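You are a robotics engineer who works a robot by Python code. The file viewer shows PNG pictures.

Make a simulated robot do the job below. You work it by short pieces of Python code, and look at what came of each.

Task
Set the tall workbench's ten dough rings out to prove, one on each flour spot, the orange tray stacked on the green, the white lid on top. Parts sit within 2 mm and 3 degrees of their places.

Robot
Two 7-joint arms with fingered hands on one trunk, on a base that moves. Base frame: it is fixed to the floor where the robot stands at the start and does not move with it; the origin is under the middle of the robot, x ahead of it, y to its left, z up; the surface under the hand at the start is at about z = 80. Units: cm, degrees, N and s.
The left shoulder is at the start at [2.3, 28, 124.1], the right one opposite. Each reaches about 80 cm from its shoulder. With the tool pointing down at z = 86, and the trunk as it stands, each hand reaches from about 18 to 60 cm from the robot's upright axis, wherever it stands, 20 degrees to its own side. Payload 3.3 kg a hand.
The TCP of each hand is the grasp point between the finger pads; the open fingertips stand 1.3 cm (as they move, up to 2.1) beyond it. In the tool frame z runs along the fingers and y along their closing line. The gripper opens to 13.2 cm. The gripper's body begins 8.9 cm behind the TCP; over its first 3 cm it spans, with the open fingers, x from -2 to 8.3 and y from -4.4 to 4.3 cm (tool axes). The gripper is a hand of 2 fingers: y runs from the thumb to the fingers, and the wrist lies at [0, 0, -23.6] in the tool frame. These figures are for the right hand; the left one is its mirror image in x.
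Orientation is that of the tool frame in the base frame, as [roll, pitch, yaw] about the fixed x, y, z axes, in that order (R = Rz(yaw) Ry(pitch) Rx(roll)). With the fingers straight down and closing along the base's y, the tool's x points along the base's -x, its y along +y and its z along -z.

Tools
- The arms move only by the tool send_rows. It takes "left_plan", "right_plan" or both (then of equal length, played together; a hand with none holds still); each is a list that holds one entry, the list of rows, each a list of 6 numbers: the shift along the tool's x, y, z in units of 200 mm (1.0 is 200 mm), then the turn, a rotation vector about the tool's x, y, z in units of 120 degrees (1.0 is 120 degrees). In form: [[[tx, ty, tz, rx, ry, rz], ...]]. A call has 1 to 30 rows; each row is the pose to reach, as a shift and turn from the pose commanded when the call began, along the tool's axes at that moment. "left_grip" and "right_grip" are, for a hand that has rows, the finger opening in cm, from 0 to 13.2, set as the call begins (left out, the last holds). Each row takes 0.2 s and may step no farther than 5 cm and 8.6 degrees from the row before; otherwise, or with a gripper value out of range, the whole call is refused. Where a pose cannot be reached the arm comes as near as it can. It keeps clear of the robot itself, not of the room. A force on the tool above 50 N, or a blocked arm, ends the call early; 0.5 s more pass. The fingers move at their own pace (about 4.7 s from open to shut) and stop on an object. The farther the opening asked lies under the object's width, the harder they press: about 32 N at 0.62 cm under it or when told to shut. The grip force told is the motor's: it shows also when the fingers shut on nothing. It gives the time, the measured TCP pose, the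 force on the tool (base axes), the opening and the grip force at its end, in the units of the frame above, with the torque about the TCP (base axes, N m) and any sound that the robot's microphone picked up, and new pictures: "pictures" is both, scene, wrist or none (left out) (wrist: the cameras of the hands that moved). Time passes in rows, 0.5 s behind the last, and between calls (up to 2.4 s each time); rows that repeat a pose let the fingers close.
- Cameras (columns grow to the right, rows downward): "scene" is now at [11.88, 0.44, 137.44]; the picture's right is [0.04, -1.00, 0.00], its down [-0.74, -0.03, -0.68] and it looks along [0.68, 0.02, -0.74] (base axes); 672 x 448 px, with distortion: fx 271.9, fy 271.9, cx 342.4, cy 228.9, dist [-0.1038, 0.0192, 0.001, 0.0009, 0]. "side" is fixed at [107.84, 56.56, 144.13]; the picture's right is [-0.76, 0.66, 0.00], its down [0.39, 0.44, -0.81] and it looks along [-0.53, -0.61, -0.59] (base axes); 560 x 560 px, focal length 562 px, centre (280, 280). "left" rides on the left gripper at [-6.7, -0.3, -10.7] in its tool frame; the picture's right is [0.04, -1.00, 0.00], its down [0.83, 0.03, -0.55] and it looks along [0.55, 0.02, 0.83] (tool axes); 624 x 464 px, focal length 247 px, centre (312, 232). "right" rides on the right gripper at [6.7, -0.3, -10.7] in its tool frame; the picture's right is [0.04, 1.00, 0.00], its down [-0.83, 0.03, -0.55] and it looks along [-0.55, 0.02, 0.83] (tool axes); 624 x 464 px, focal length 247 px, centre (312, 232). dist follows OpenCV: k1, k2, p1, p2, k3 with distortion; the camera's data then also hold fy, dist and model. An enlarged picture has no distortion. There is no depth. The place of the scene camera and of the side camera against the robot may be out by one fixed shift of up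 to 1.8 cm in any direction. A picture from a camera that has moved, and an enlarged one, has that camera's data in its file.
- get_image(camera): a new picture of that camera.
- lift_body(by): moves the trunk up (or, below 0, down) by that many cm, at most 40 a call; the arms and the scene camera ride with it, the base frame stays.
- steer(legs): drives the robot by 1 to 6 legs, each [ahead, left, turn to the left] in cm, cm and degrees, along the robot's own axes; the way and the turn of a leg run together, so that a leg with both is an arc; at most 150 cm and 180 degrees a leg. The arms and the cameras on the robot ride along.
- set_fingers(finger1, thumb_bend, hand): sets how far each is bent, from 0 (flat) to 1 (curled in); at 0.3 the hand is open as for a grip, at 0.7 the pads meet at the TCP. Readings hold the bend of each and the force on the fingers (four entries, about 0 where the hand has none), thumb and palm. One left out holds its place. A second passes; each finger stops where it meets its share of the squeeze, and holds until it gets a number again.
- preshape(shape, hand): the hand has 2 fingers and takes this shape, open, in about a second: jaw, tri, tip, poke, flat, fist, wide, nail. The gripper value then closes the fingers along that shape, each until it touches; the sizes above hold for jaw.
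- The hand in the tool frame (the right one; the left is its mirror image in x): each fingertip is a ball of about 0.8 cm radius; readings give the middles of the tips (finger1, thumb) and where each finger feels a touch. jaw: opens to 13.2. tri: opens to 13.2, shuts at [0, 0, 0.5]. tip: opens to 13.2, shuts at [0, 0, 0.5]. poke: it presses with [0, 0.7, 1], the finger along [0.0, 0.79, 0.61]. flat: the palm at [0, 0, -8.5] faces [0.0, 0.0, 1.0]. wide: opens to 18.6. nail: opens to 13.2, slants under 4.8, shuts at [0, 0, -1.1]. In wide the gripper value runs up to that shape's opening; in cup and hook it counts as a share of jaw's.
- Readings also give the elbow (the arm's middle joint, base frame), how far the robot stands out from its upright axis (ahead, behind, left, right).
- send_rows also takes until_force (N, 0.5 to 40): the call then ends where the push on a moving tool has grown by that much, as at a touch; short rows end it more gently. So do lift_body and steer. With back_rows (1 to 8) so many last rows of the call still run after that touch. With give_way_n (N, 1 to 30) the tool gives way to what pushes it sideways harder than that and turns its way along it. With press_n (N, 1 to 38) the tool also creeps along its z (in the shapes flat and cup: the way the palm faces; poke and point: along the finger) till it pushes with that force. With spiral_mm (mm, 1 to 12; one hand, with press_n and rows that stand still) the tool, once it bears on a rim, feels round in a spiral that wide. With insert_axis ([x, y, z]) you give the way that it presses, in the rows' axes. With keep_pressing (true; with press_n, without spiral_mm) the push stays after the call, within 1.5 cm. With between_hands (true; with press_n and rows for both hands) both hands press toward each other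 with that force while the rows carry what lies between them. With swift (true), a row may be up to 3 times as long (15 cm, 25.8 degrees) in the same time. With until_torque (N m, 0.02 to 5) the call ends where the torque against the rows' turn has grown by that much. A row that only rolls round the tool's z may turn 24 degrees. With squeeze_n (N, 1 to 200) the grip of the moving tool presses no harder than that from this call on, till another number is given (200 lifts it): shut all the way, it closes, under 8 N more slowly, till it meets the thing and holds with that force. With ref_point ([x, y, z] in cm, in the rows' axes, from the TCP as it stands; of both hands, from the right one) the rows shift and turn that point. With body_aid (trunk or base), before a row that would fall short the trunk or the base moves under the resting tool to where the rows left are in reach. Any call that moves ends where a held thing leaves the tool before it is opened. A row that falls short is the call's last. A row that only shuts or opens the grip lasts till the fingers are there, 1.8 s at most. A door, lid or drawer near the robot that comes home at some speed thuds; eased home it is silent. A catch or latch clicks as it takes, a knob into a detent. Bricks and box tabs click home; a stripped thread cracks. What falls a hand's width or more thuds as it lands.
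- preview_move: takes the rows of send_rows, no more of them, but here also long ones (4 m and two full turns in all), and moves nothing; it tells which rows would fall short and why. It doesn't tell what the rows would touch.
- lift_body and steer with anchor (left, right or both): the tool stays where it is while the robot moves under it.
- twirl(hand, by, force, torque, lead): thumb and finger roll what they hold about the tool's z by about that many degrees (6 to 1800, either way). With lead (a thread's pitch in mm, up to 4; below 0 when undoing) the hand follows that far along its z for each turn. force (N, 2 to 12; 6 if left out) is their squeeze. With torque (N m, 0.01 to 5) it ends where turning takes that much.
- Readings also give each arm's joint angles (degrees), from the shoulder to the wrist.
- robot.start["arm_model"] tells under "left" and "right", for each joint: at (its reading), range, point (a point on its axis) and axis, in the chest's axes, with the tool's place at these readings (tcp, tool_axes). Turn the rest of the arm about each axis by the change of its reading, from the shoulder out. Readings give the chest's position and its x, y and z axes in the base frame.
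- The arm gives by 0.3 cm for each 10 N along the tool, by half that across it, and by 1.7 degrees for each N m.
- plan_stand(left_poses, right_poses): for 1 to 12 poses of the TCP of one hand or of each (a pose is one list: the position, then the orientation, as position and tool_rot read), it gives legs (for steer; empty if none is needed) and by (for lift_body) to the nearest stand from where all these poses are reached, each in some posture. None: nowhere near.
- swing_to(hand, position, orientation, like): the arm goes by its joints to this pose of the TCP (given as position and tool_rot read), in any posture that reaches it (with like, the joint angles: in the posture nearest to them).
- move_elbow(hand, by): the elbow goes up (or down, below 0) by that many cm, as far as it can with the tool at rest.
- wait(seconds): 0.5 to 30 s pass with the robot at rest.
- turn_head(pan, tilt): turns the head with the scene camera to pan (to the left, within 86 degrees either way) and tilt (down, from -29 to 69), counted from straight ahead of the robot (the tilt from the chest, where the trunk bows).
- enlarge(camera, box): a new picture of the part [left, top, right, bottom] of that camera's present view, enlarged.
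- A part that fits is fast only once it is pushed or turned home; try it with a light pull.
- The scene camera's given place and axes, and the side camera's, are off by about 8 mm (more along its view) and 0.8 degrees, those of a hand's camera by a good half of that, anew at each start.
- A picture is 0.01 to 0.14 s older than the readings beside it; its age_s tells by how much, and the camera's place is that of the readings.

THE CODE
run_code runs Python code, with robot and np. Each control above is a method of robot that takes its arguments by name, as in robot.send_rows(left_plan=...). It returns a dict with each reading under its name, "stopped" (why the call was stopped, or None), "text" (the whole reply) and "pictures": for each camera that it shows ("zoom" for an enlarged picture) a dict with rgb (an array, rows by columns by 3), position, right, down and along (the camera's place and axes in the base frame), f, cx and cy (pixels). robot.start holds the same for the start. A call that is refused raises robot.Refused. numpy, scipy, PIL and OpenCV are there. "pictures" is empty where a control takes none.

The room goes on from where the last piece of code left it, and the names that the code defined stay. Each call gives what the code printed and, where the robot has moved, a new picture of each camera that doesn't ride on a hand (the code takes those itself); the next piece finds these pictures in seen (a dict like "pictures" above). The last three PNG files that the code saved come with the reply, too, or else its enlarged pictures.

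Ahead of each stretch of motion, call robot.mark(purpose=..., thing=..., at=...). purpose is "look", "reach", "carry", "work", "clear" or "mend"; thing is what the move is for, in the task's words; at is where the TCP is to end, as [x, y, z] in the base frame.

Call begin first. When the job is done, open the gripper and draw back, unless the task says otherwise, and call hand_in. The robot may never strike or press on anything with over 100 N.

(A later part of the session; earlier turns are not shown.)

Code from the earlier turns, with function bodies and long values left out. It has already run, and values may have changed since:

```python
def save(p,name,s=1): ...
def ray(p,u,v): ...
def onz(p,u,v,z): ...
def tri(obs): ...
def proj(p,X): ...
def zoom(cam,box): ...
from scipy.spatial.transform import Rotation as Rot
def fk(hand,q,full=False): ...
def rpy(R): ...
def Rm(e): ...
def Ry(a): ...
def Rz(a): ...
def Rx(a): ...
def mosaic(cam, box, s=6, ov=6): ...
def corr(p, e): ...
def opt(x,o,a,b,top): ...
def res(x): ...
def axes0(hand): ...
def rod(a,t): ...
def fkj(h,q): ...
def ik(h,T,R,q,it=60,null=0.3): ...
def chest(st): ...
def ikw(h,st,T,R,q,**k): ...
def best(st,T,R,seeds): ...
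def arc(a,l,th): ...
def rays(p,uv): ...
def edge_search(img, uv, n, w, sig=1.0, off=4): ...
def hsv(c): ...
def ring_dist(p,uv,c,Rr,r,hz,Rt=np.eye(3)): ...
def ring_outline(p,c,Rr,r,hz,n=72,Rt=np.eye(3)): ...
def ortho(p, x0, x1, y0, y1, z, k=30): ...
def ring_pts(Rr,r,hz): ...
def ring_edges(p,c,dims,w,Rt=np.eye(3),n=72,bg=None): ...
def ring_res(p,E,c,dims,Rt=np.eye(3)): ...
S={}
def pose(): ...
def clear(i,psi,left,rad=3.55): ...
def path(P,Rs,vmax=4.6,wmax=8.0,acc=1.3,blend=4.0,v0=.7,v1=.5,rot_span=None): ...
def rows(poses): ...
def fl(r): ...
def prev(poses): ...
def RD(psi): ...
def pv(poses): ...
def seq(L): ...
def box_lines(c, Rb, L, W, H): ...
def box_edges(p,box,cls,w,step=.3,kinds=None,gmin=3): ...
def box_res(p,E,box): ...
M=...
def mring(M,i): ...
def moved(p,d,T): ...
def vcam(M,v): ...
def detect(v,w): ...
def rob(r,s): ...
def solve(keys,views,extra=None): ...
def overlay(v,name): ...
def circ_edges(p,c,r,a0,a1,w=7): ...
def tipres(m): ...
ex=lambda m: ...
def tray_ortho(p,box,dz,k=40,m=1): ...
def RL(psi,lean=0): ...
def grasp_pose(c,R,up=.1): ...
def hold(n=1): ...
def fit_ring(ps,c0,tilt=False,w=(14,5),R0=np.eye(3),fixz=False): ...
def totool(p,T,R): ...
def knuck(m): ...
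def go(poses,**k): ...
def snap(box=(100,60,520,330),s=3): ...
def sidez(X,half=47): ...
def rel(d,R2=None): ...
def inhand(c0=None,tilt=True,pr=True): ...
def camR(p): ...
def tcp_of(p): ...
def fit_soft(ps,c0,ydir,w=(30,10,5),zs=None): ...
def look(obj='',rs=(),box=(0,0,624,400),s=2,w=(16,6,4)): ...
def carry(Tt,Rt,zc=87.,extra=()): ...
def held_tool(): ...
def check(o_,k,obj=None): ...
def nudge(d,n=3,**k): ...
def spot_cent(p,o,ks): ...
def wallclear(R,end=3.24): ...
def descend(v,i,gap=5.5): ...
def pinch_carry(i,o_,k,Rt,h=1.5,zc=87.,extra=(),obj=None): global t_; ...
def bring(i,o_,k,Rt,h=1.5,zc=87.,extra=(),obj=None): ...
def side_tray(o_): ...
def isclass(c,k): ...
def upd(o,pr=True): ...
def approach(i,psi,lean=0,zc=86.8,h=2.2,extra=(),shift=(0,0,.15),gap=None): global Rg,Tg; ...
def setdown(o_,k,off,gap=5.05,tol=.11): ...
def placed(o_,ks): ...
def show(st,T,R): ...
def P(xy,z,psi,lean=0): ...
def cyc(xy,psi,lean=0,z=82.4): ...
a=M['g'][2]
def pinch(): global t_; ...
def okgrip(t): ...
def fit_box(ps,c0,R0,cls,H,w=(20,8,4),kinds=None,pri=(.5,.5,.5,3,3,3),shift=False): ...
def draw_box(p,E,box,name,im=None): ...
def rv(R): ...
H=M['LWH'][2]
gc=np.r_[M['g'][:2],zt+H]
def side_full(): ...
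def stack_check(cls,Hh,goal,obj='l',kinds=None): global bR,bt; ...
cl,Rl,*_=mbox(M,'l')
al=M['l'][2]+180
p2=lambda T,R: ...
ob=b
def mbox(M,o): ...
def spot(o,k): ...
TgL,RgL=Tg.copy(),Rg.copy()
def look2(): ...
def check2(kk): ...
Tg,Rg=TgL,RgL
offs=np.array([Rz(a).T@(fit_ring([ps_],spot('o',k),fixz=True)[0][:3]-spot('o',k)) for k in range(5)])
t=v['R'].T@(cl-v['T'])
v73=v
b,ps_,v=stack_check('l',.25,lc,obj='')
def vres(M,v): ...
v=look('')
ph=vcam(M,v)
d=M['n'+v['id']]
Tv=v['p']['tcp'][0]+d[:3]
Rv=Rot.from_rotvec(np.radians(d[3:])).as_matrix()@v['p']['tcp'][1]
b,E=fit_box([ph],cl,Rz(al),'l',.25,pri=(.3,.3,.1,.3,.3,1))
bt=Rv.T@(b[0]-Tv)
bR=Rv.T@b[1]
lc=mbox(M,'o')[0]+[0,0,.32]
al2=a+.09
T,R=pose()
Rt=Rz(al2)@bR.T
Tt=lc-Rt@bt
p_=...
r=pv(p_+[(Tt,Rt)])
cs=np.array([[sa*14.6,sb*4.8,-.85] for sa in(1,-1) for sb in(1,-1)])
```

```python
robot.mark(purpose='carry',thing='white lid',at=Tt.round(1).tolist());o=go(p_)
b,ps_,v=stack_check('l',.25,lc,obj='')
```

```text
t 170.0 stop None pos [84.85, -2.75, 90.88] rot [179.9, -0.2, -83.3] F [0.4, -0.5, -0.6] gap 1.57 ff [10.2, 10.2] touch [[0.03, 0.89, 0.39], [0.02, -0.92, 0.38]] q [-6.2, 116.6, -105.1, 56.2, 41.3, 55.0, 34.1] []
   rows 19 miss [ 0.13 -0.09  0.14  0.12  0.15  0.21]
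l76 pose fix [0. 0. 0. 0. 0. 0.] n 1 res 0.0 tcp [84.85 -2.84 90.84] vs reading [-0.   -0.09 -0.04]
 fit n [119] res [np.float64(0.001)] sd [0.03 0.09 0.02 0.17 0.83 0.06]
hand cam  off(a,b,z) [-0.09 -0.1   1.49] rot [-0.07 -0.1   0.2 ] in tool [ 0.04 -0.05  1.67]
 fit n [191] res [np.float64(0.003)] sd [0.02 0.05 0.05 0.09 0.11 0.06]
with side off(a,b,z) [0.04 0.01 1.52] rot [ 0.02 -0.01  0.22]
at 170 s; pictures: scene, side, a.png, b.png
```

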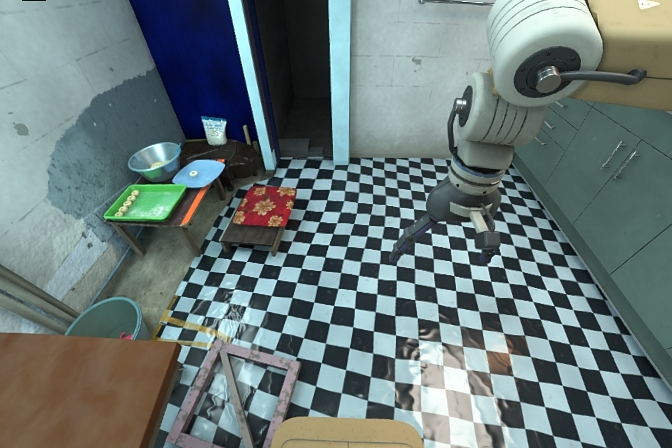

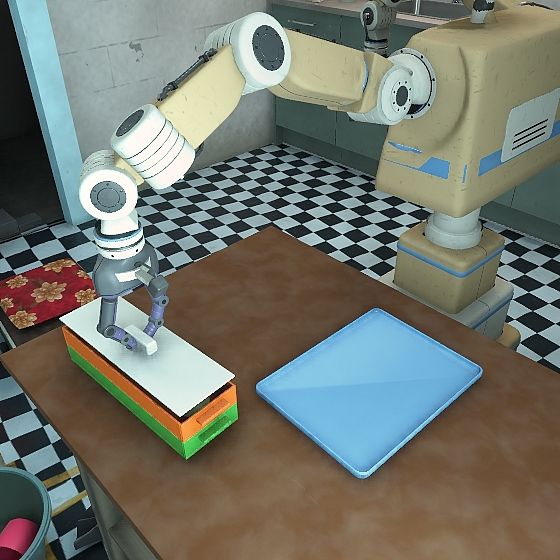

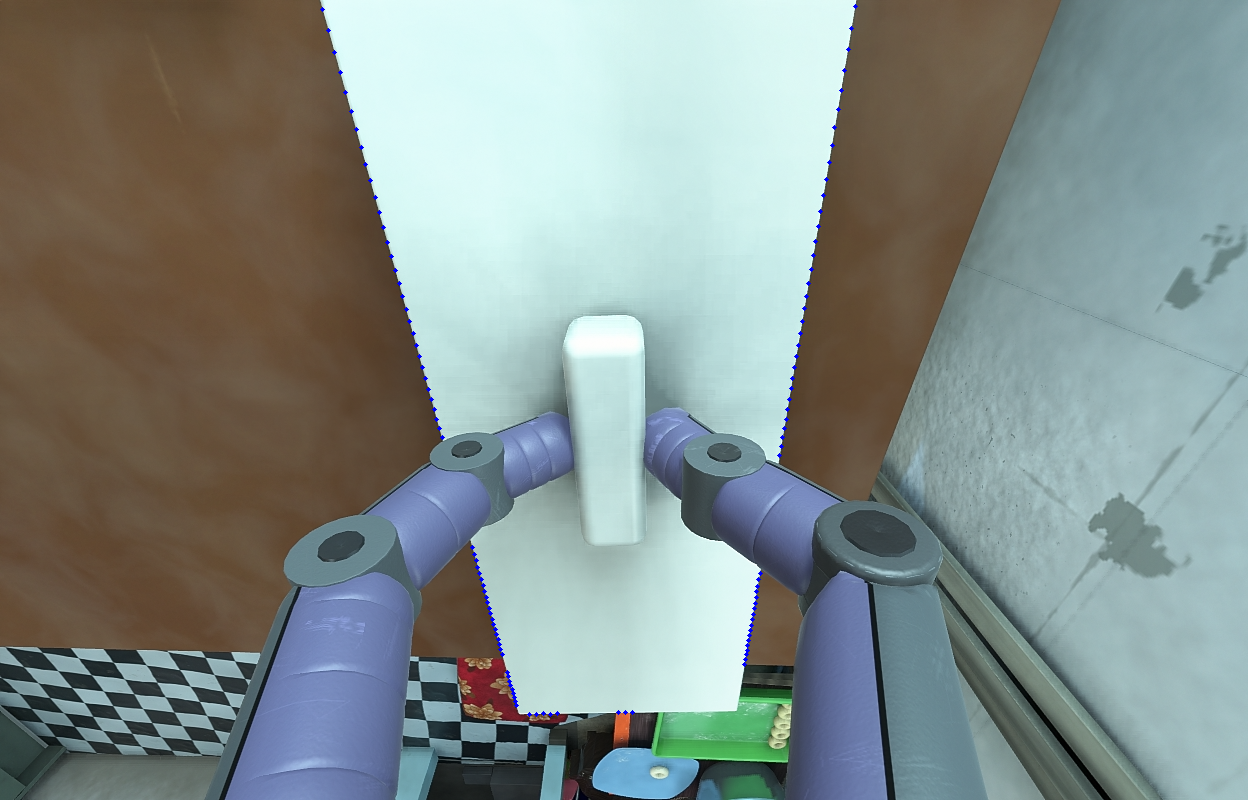

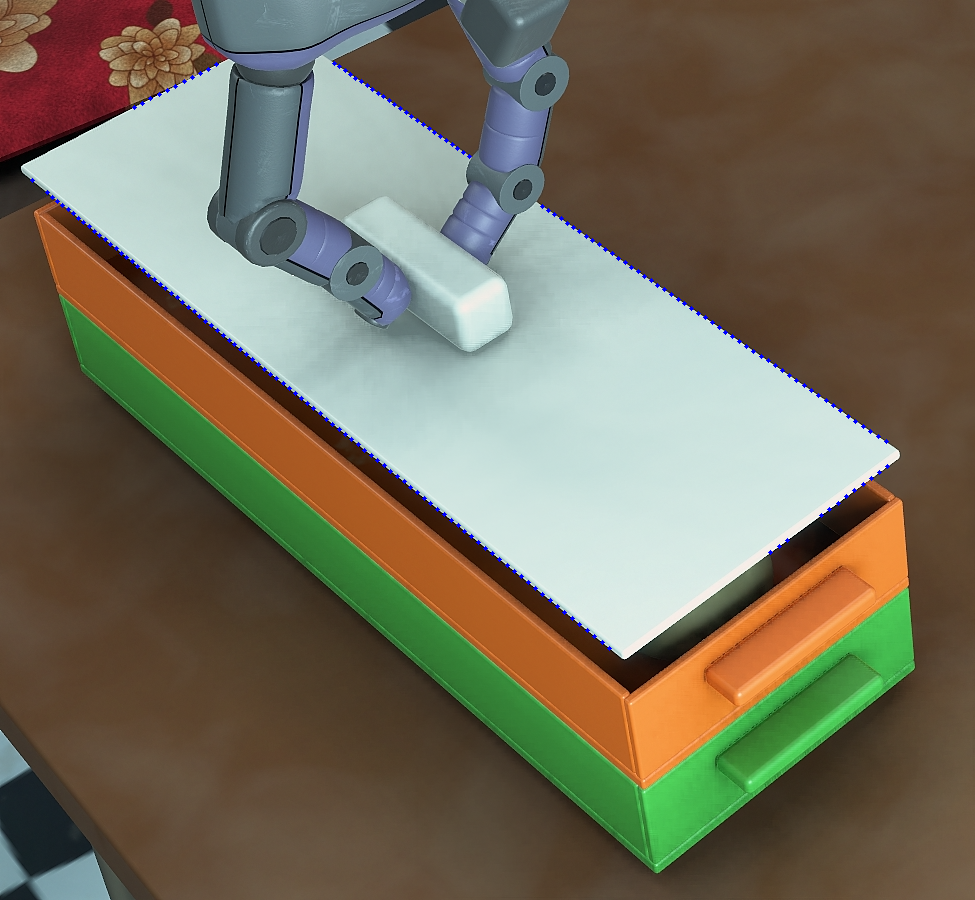

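```python
T,R=pose();d=Rz(a)@[-.02,0,0];R2=Rz(-.13)@R
poses=[(T+d*f+[0,0,-z],R2) for f,z in [(.7,.3),(1,.6),(1,.85),(1,1.07),(1,1.27),(1,1.45),(1,1.6),(1,1.72),(1,1.83),(1,1.92)]]
o=go(poses,until_force=7);print(o['left_moment'])
b,ps_,v=stack_check('l',.25,lc,obj='')
```

```text
t 172.6 stop stopped in row 10 (left hand): the force on the tool changed by as much as was asked; the commanded pose now lies on the row's line, as far along as the tool got pos [84.81, -2.65, 89.36] rot [179.9, -0.2, -83.3] F [-0.1, 0.9, 0.7] gap 1.57 ff [11.2, 10.9] touch [[-0.06, 0.9, 0.45], [0.01, -0.92, 0.4]] q [-7.3, 114.8, -104.3, 56.1, 40.5, 53.3, 33.5] []
   rows 10 miss [-0.04  0.12  0.4  -0.   -0.    0.13]
[0.02, 0.02, 0.0]
l77 pose fix [0. 0. 0. 0. 0. 0.] n 1 res 0.0 tcp [84.78 -2.86 89.3 ] vs reading [-0.03 -0.21 -0.06]
 fit n [126] res [np.float64(0.001)] sd [0.03 0.09 0.02 0.16 0.84 0.06]
hand cam  off(a,b,z) [-0.11 -0.01 -0.02] rot [-0.14 -0.08  0.22] in tool [ 0.04 -0.03  1.63]
 fit n [218] res [np.float64(0.005)] sd [0.02 0.05 0.05 0.08 0.11 0.06]
with side off(a,b,z) [ 0.04 -0.    0.02] rot [0.05 0.04 0.27]
at 173 s; pictures: scene, side, a.png, b.png
```

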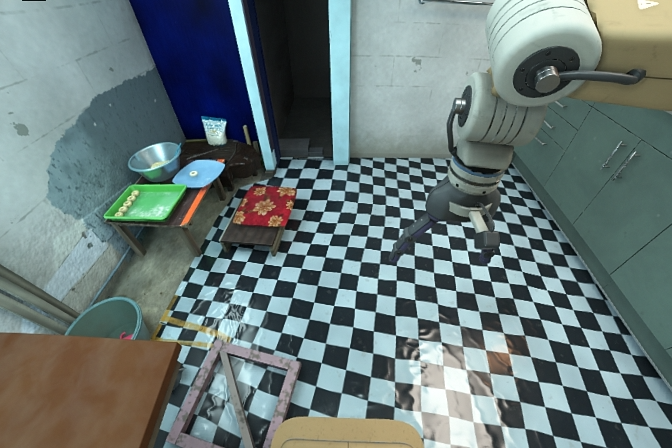

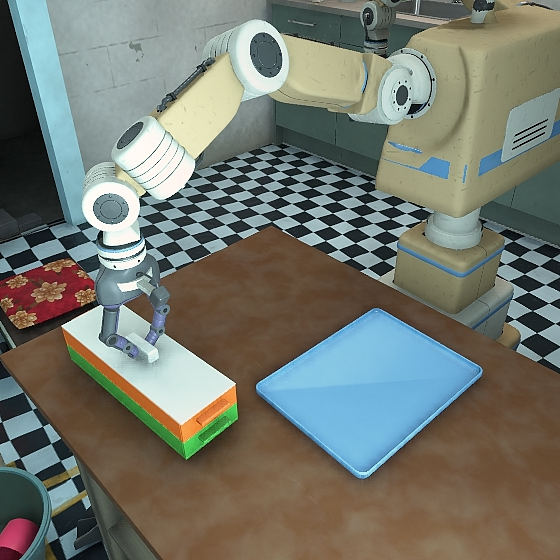

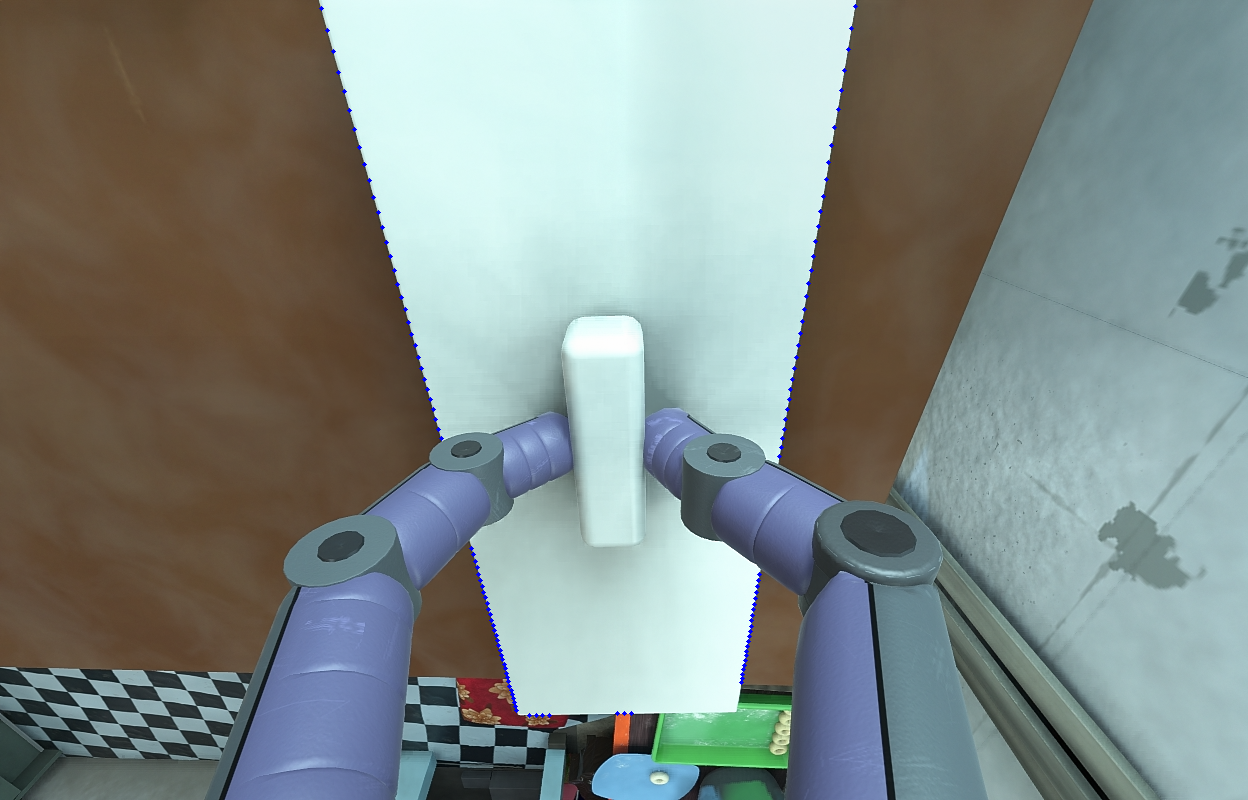

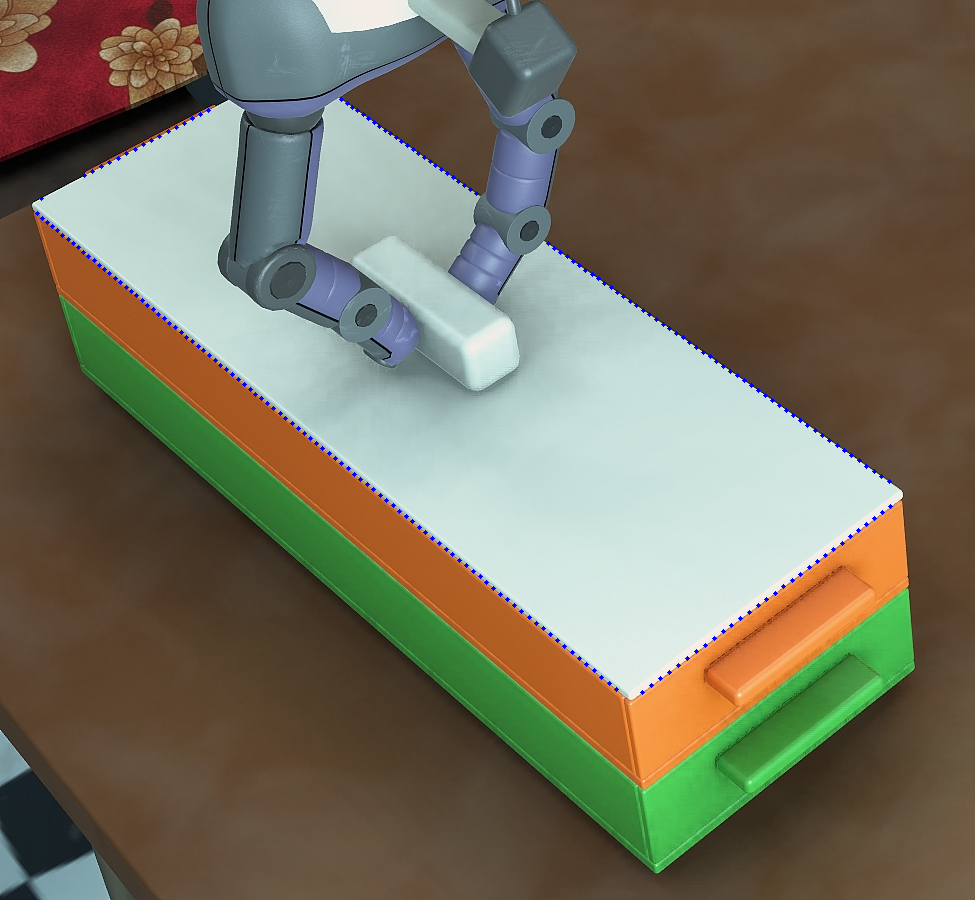

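```python
T,R=pose()
for end in ([68,-1,99],[70,-1,97],[70,-1,95]):
    p_=path([T,T+[0,0,5],end],[R,R],blend=[(2,4)],v0=.5,v1=.5,acc=1.1);r=pv(p_);print(r)
    if r.startswith('every'):break
assert r.startswith('every')
robot.mark(purpose='clear',thing='white lid',at=end)
go(hold(1),left_grip=4.5);assert max(S['left_finger forces'])<.6
T,R=pose();go(path([T,T+[0,0,5],end],[R,R],blend=[(2,4)],v0=.5,v1=.5,acc=1.1),left_grip=9)
ps_=side_full();b,E=fit_box([ps_],lc,Rz(a),'l',.25,w=(8,4,3),pri=(.2,.2,.03,.1,.1,.5));print('lid off',Rz(a).T@(b[0]-lc),rv(Rz(a).T@b[1]));save(ps_,'a.png')
b,E=fit_box([ps_],mbox(M,'g')[0],Rz(a),'g',H,w=(8,4,3),pri=(.2,.2,.01,.02,.02,.5));print('green moved',b[0]-mbox(M,'g')[0],rv(Rz(a).T@b[1]))
save(robot.get_image(camera='left')['pictures']['left'],'b.png',2)
save(zoom('side',[155,370,250,465]),'c.png',1.5)
```

```text
every row is in reach
t 174.4 stop None pos [84.78, -2.62, 89.18] rot [-180.0, -0.2, -83.3] F [-0.1, 0.4, -0.8] gap 4.7 ff [0.0, 0.0] touch None q [-7.7, 115.0, -104.2, 56.6, 40.6, 52.9, 33.5] []
   rows 1 miss [-0.03  0.03 -0.18  0.01 -0.1   0.  ]
t 176.7 stop None pos [67.98, -0.94, 99.1] rot [180.0, -0.1, -83.8] F [1.1, 0.2, -0.7] gap 8.7 ff [0.0, 0.1] touch None q [-29.8, 146.0, -119.8, 110.9, 61.3, 37.0, 17.6] []
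   rows 9 miss [-0.02  0.06  0.1   0.1   0.01 -0.5 ]
 fit n [234] res [np.float64(0.005)] sd [0.01 0.03 0.03 0.06 0.08 0.05]
lid off [0.04 0.   0.02] [0.08 0.04 0.26]
 fit n [137] res [np.float64(0.001)] sd [0.01 0.02 0.01 0.02 0.02 0.04]
green moved [-0.   -0.02  0.  ] [-0.    0.    0.04]
at 177 s; pictures: scene, side, a.png, b.png, c.png
```

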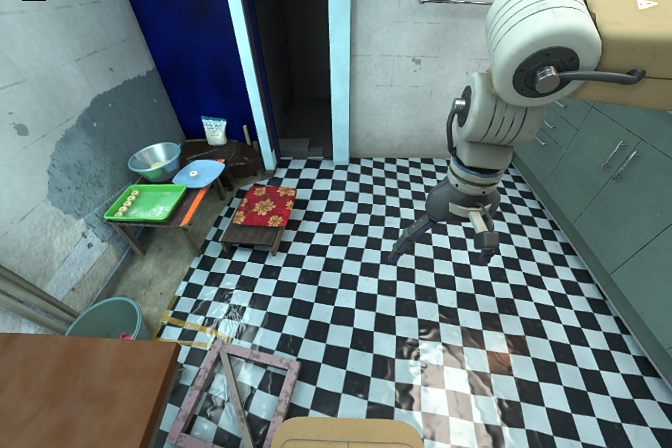

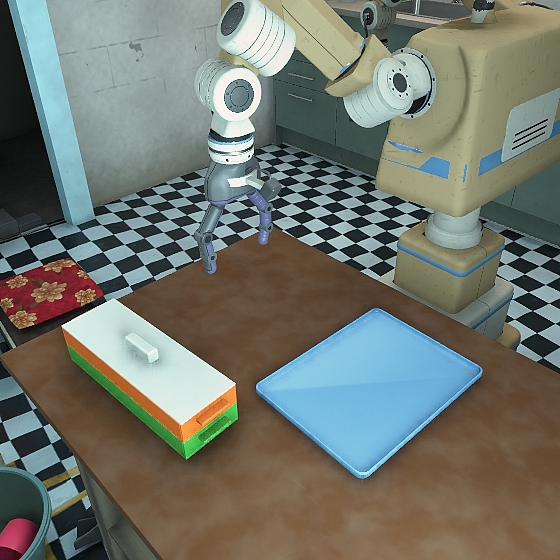

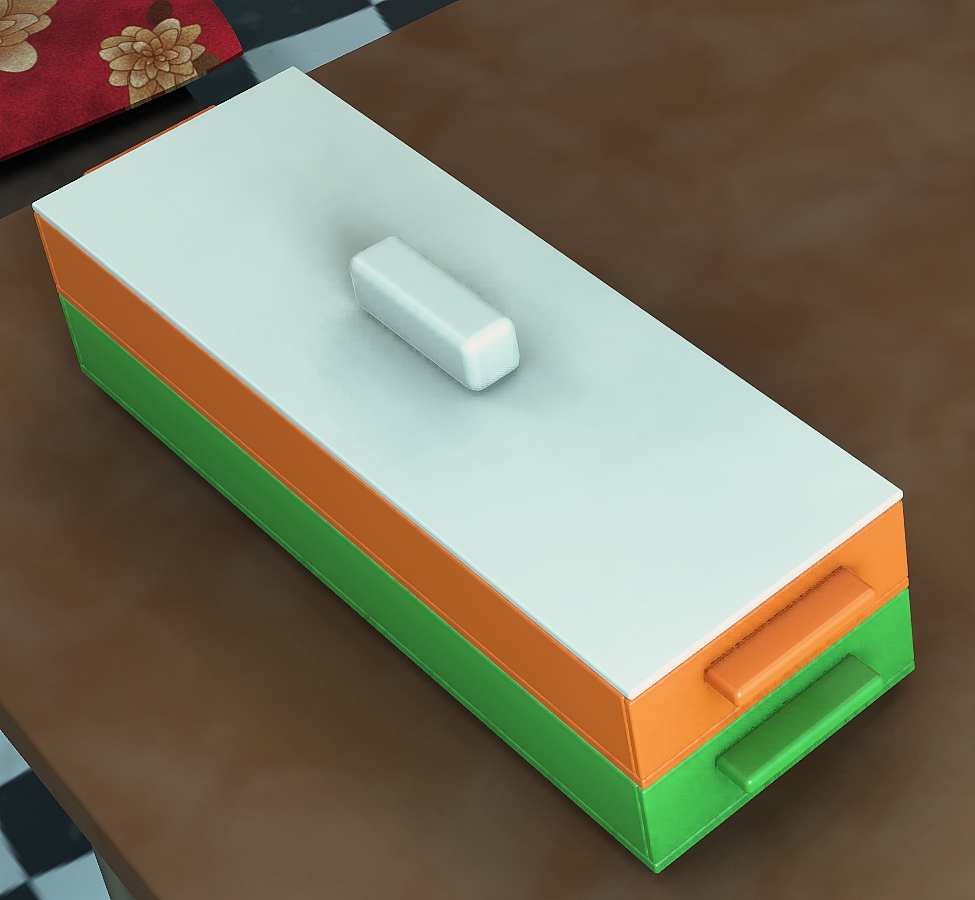

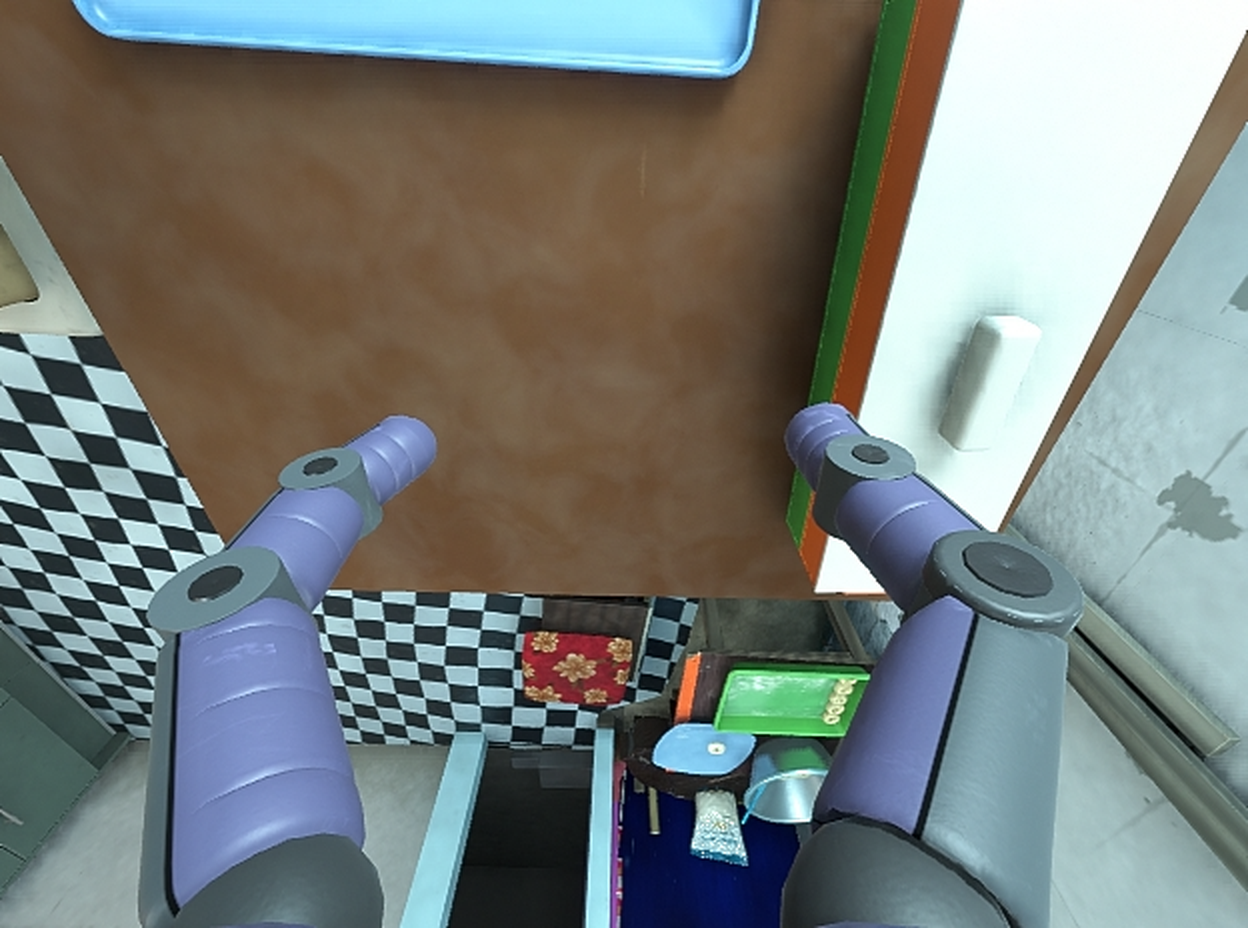

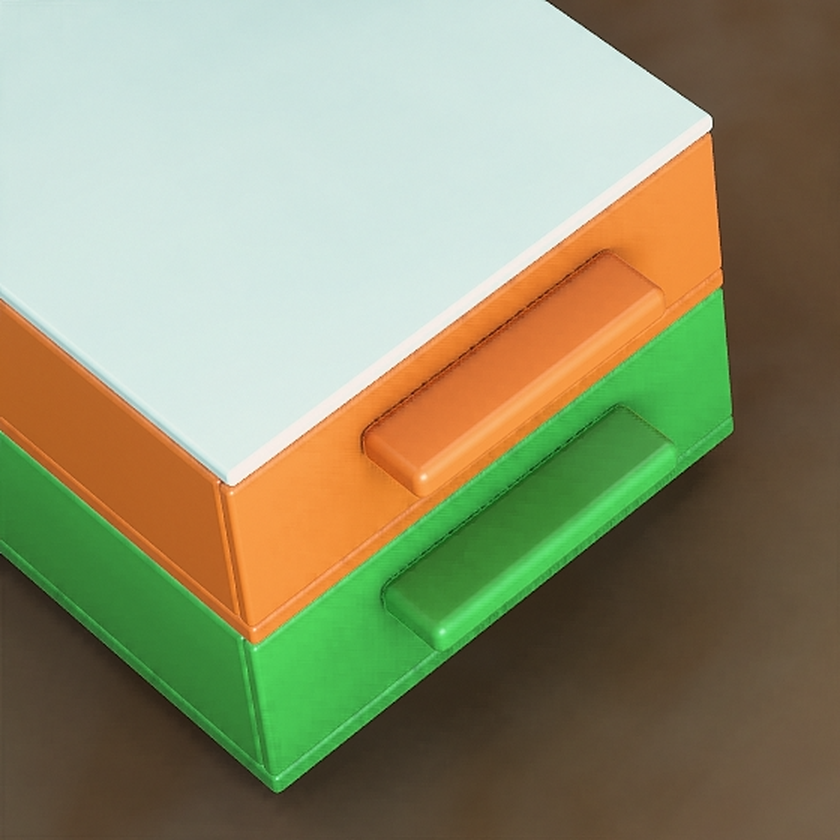

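Request:
hand_in()

```text
Handed in.
```

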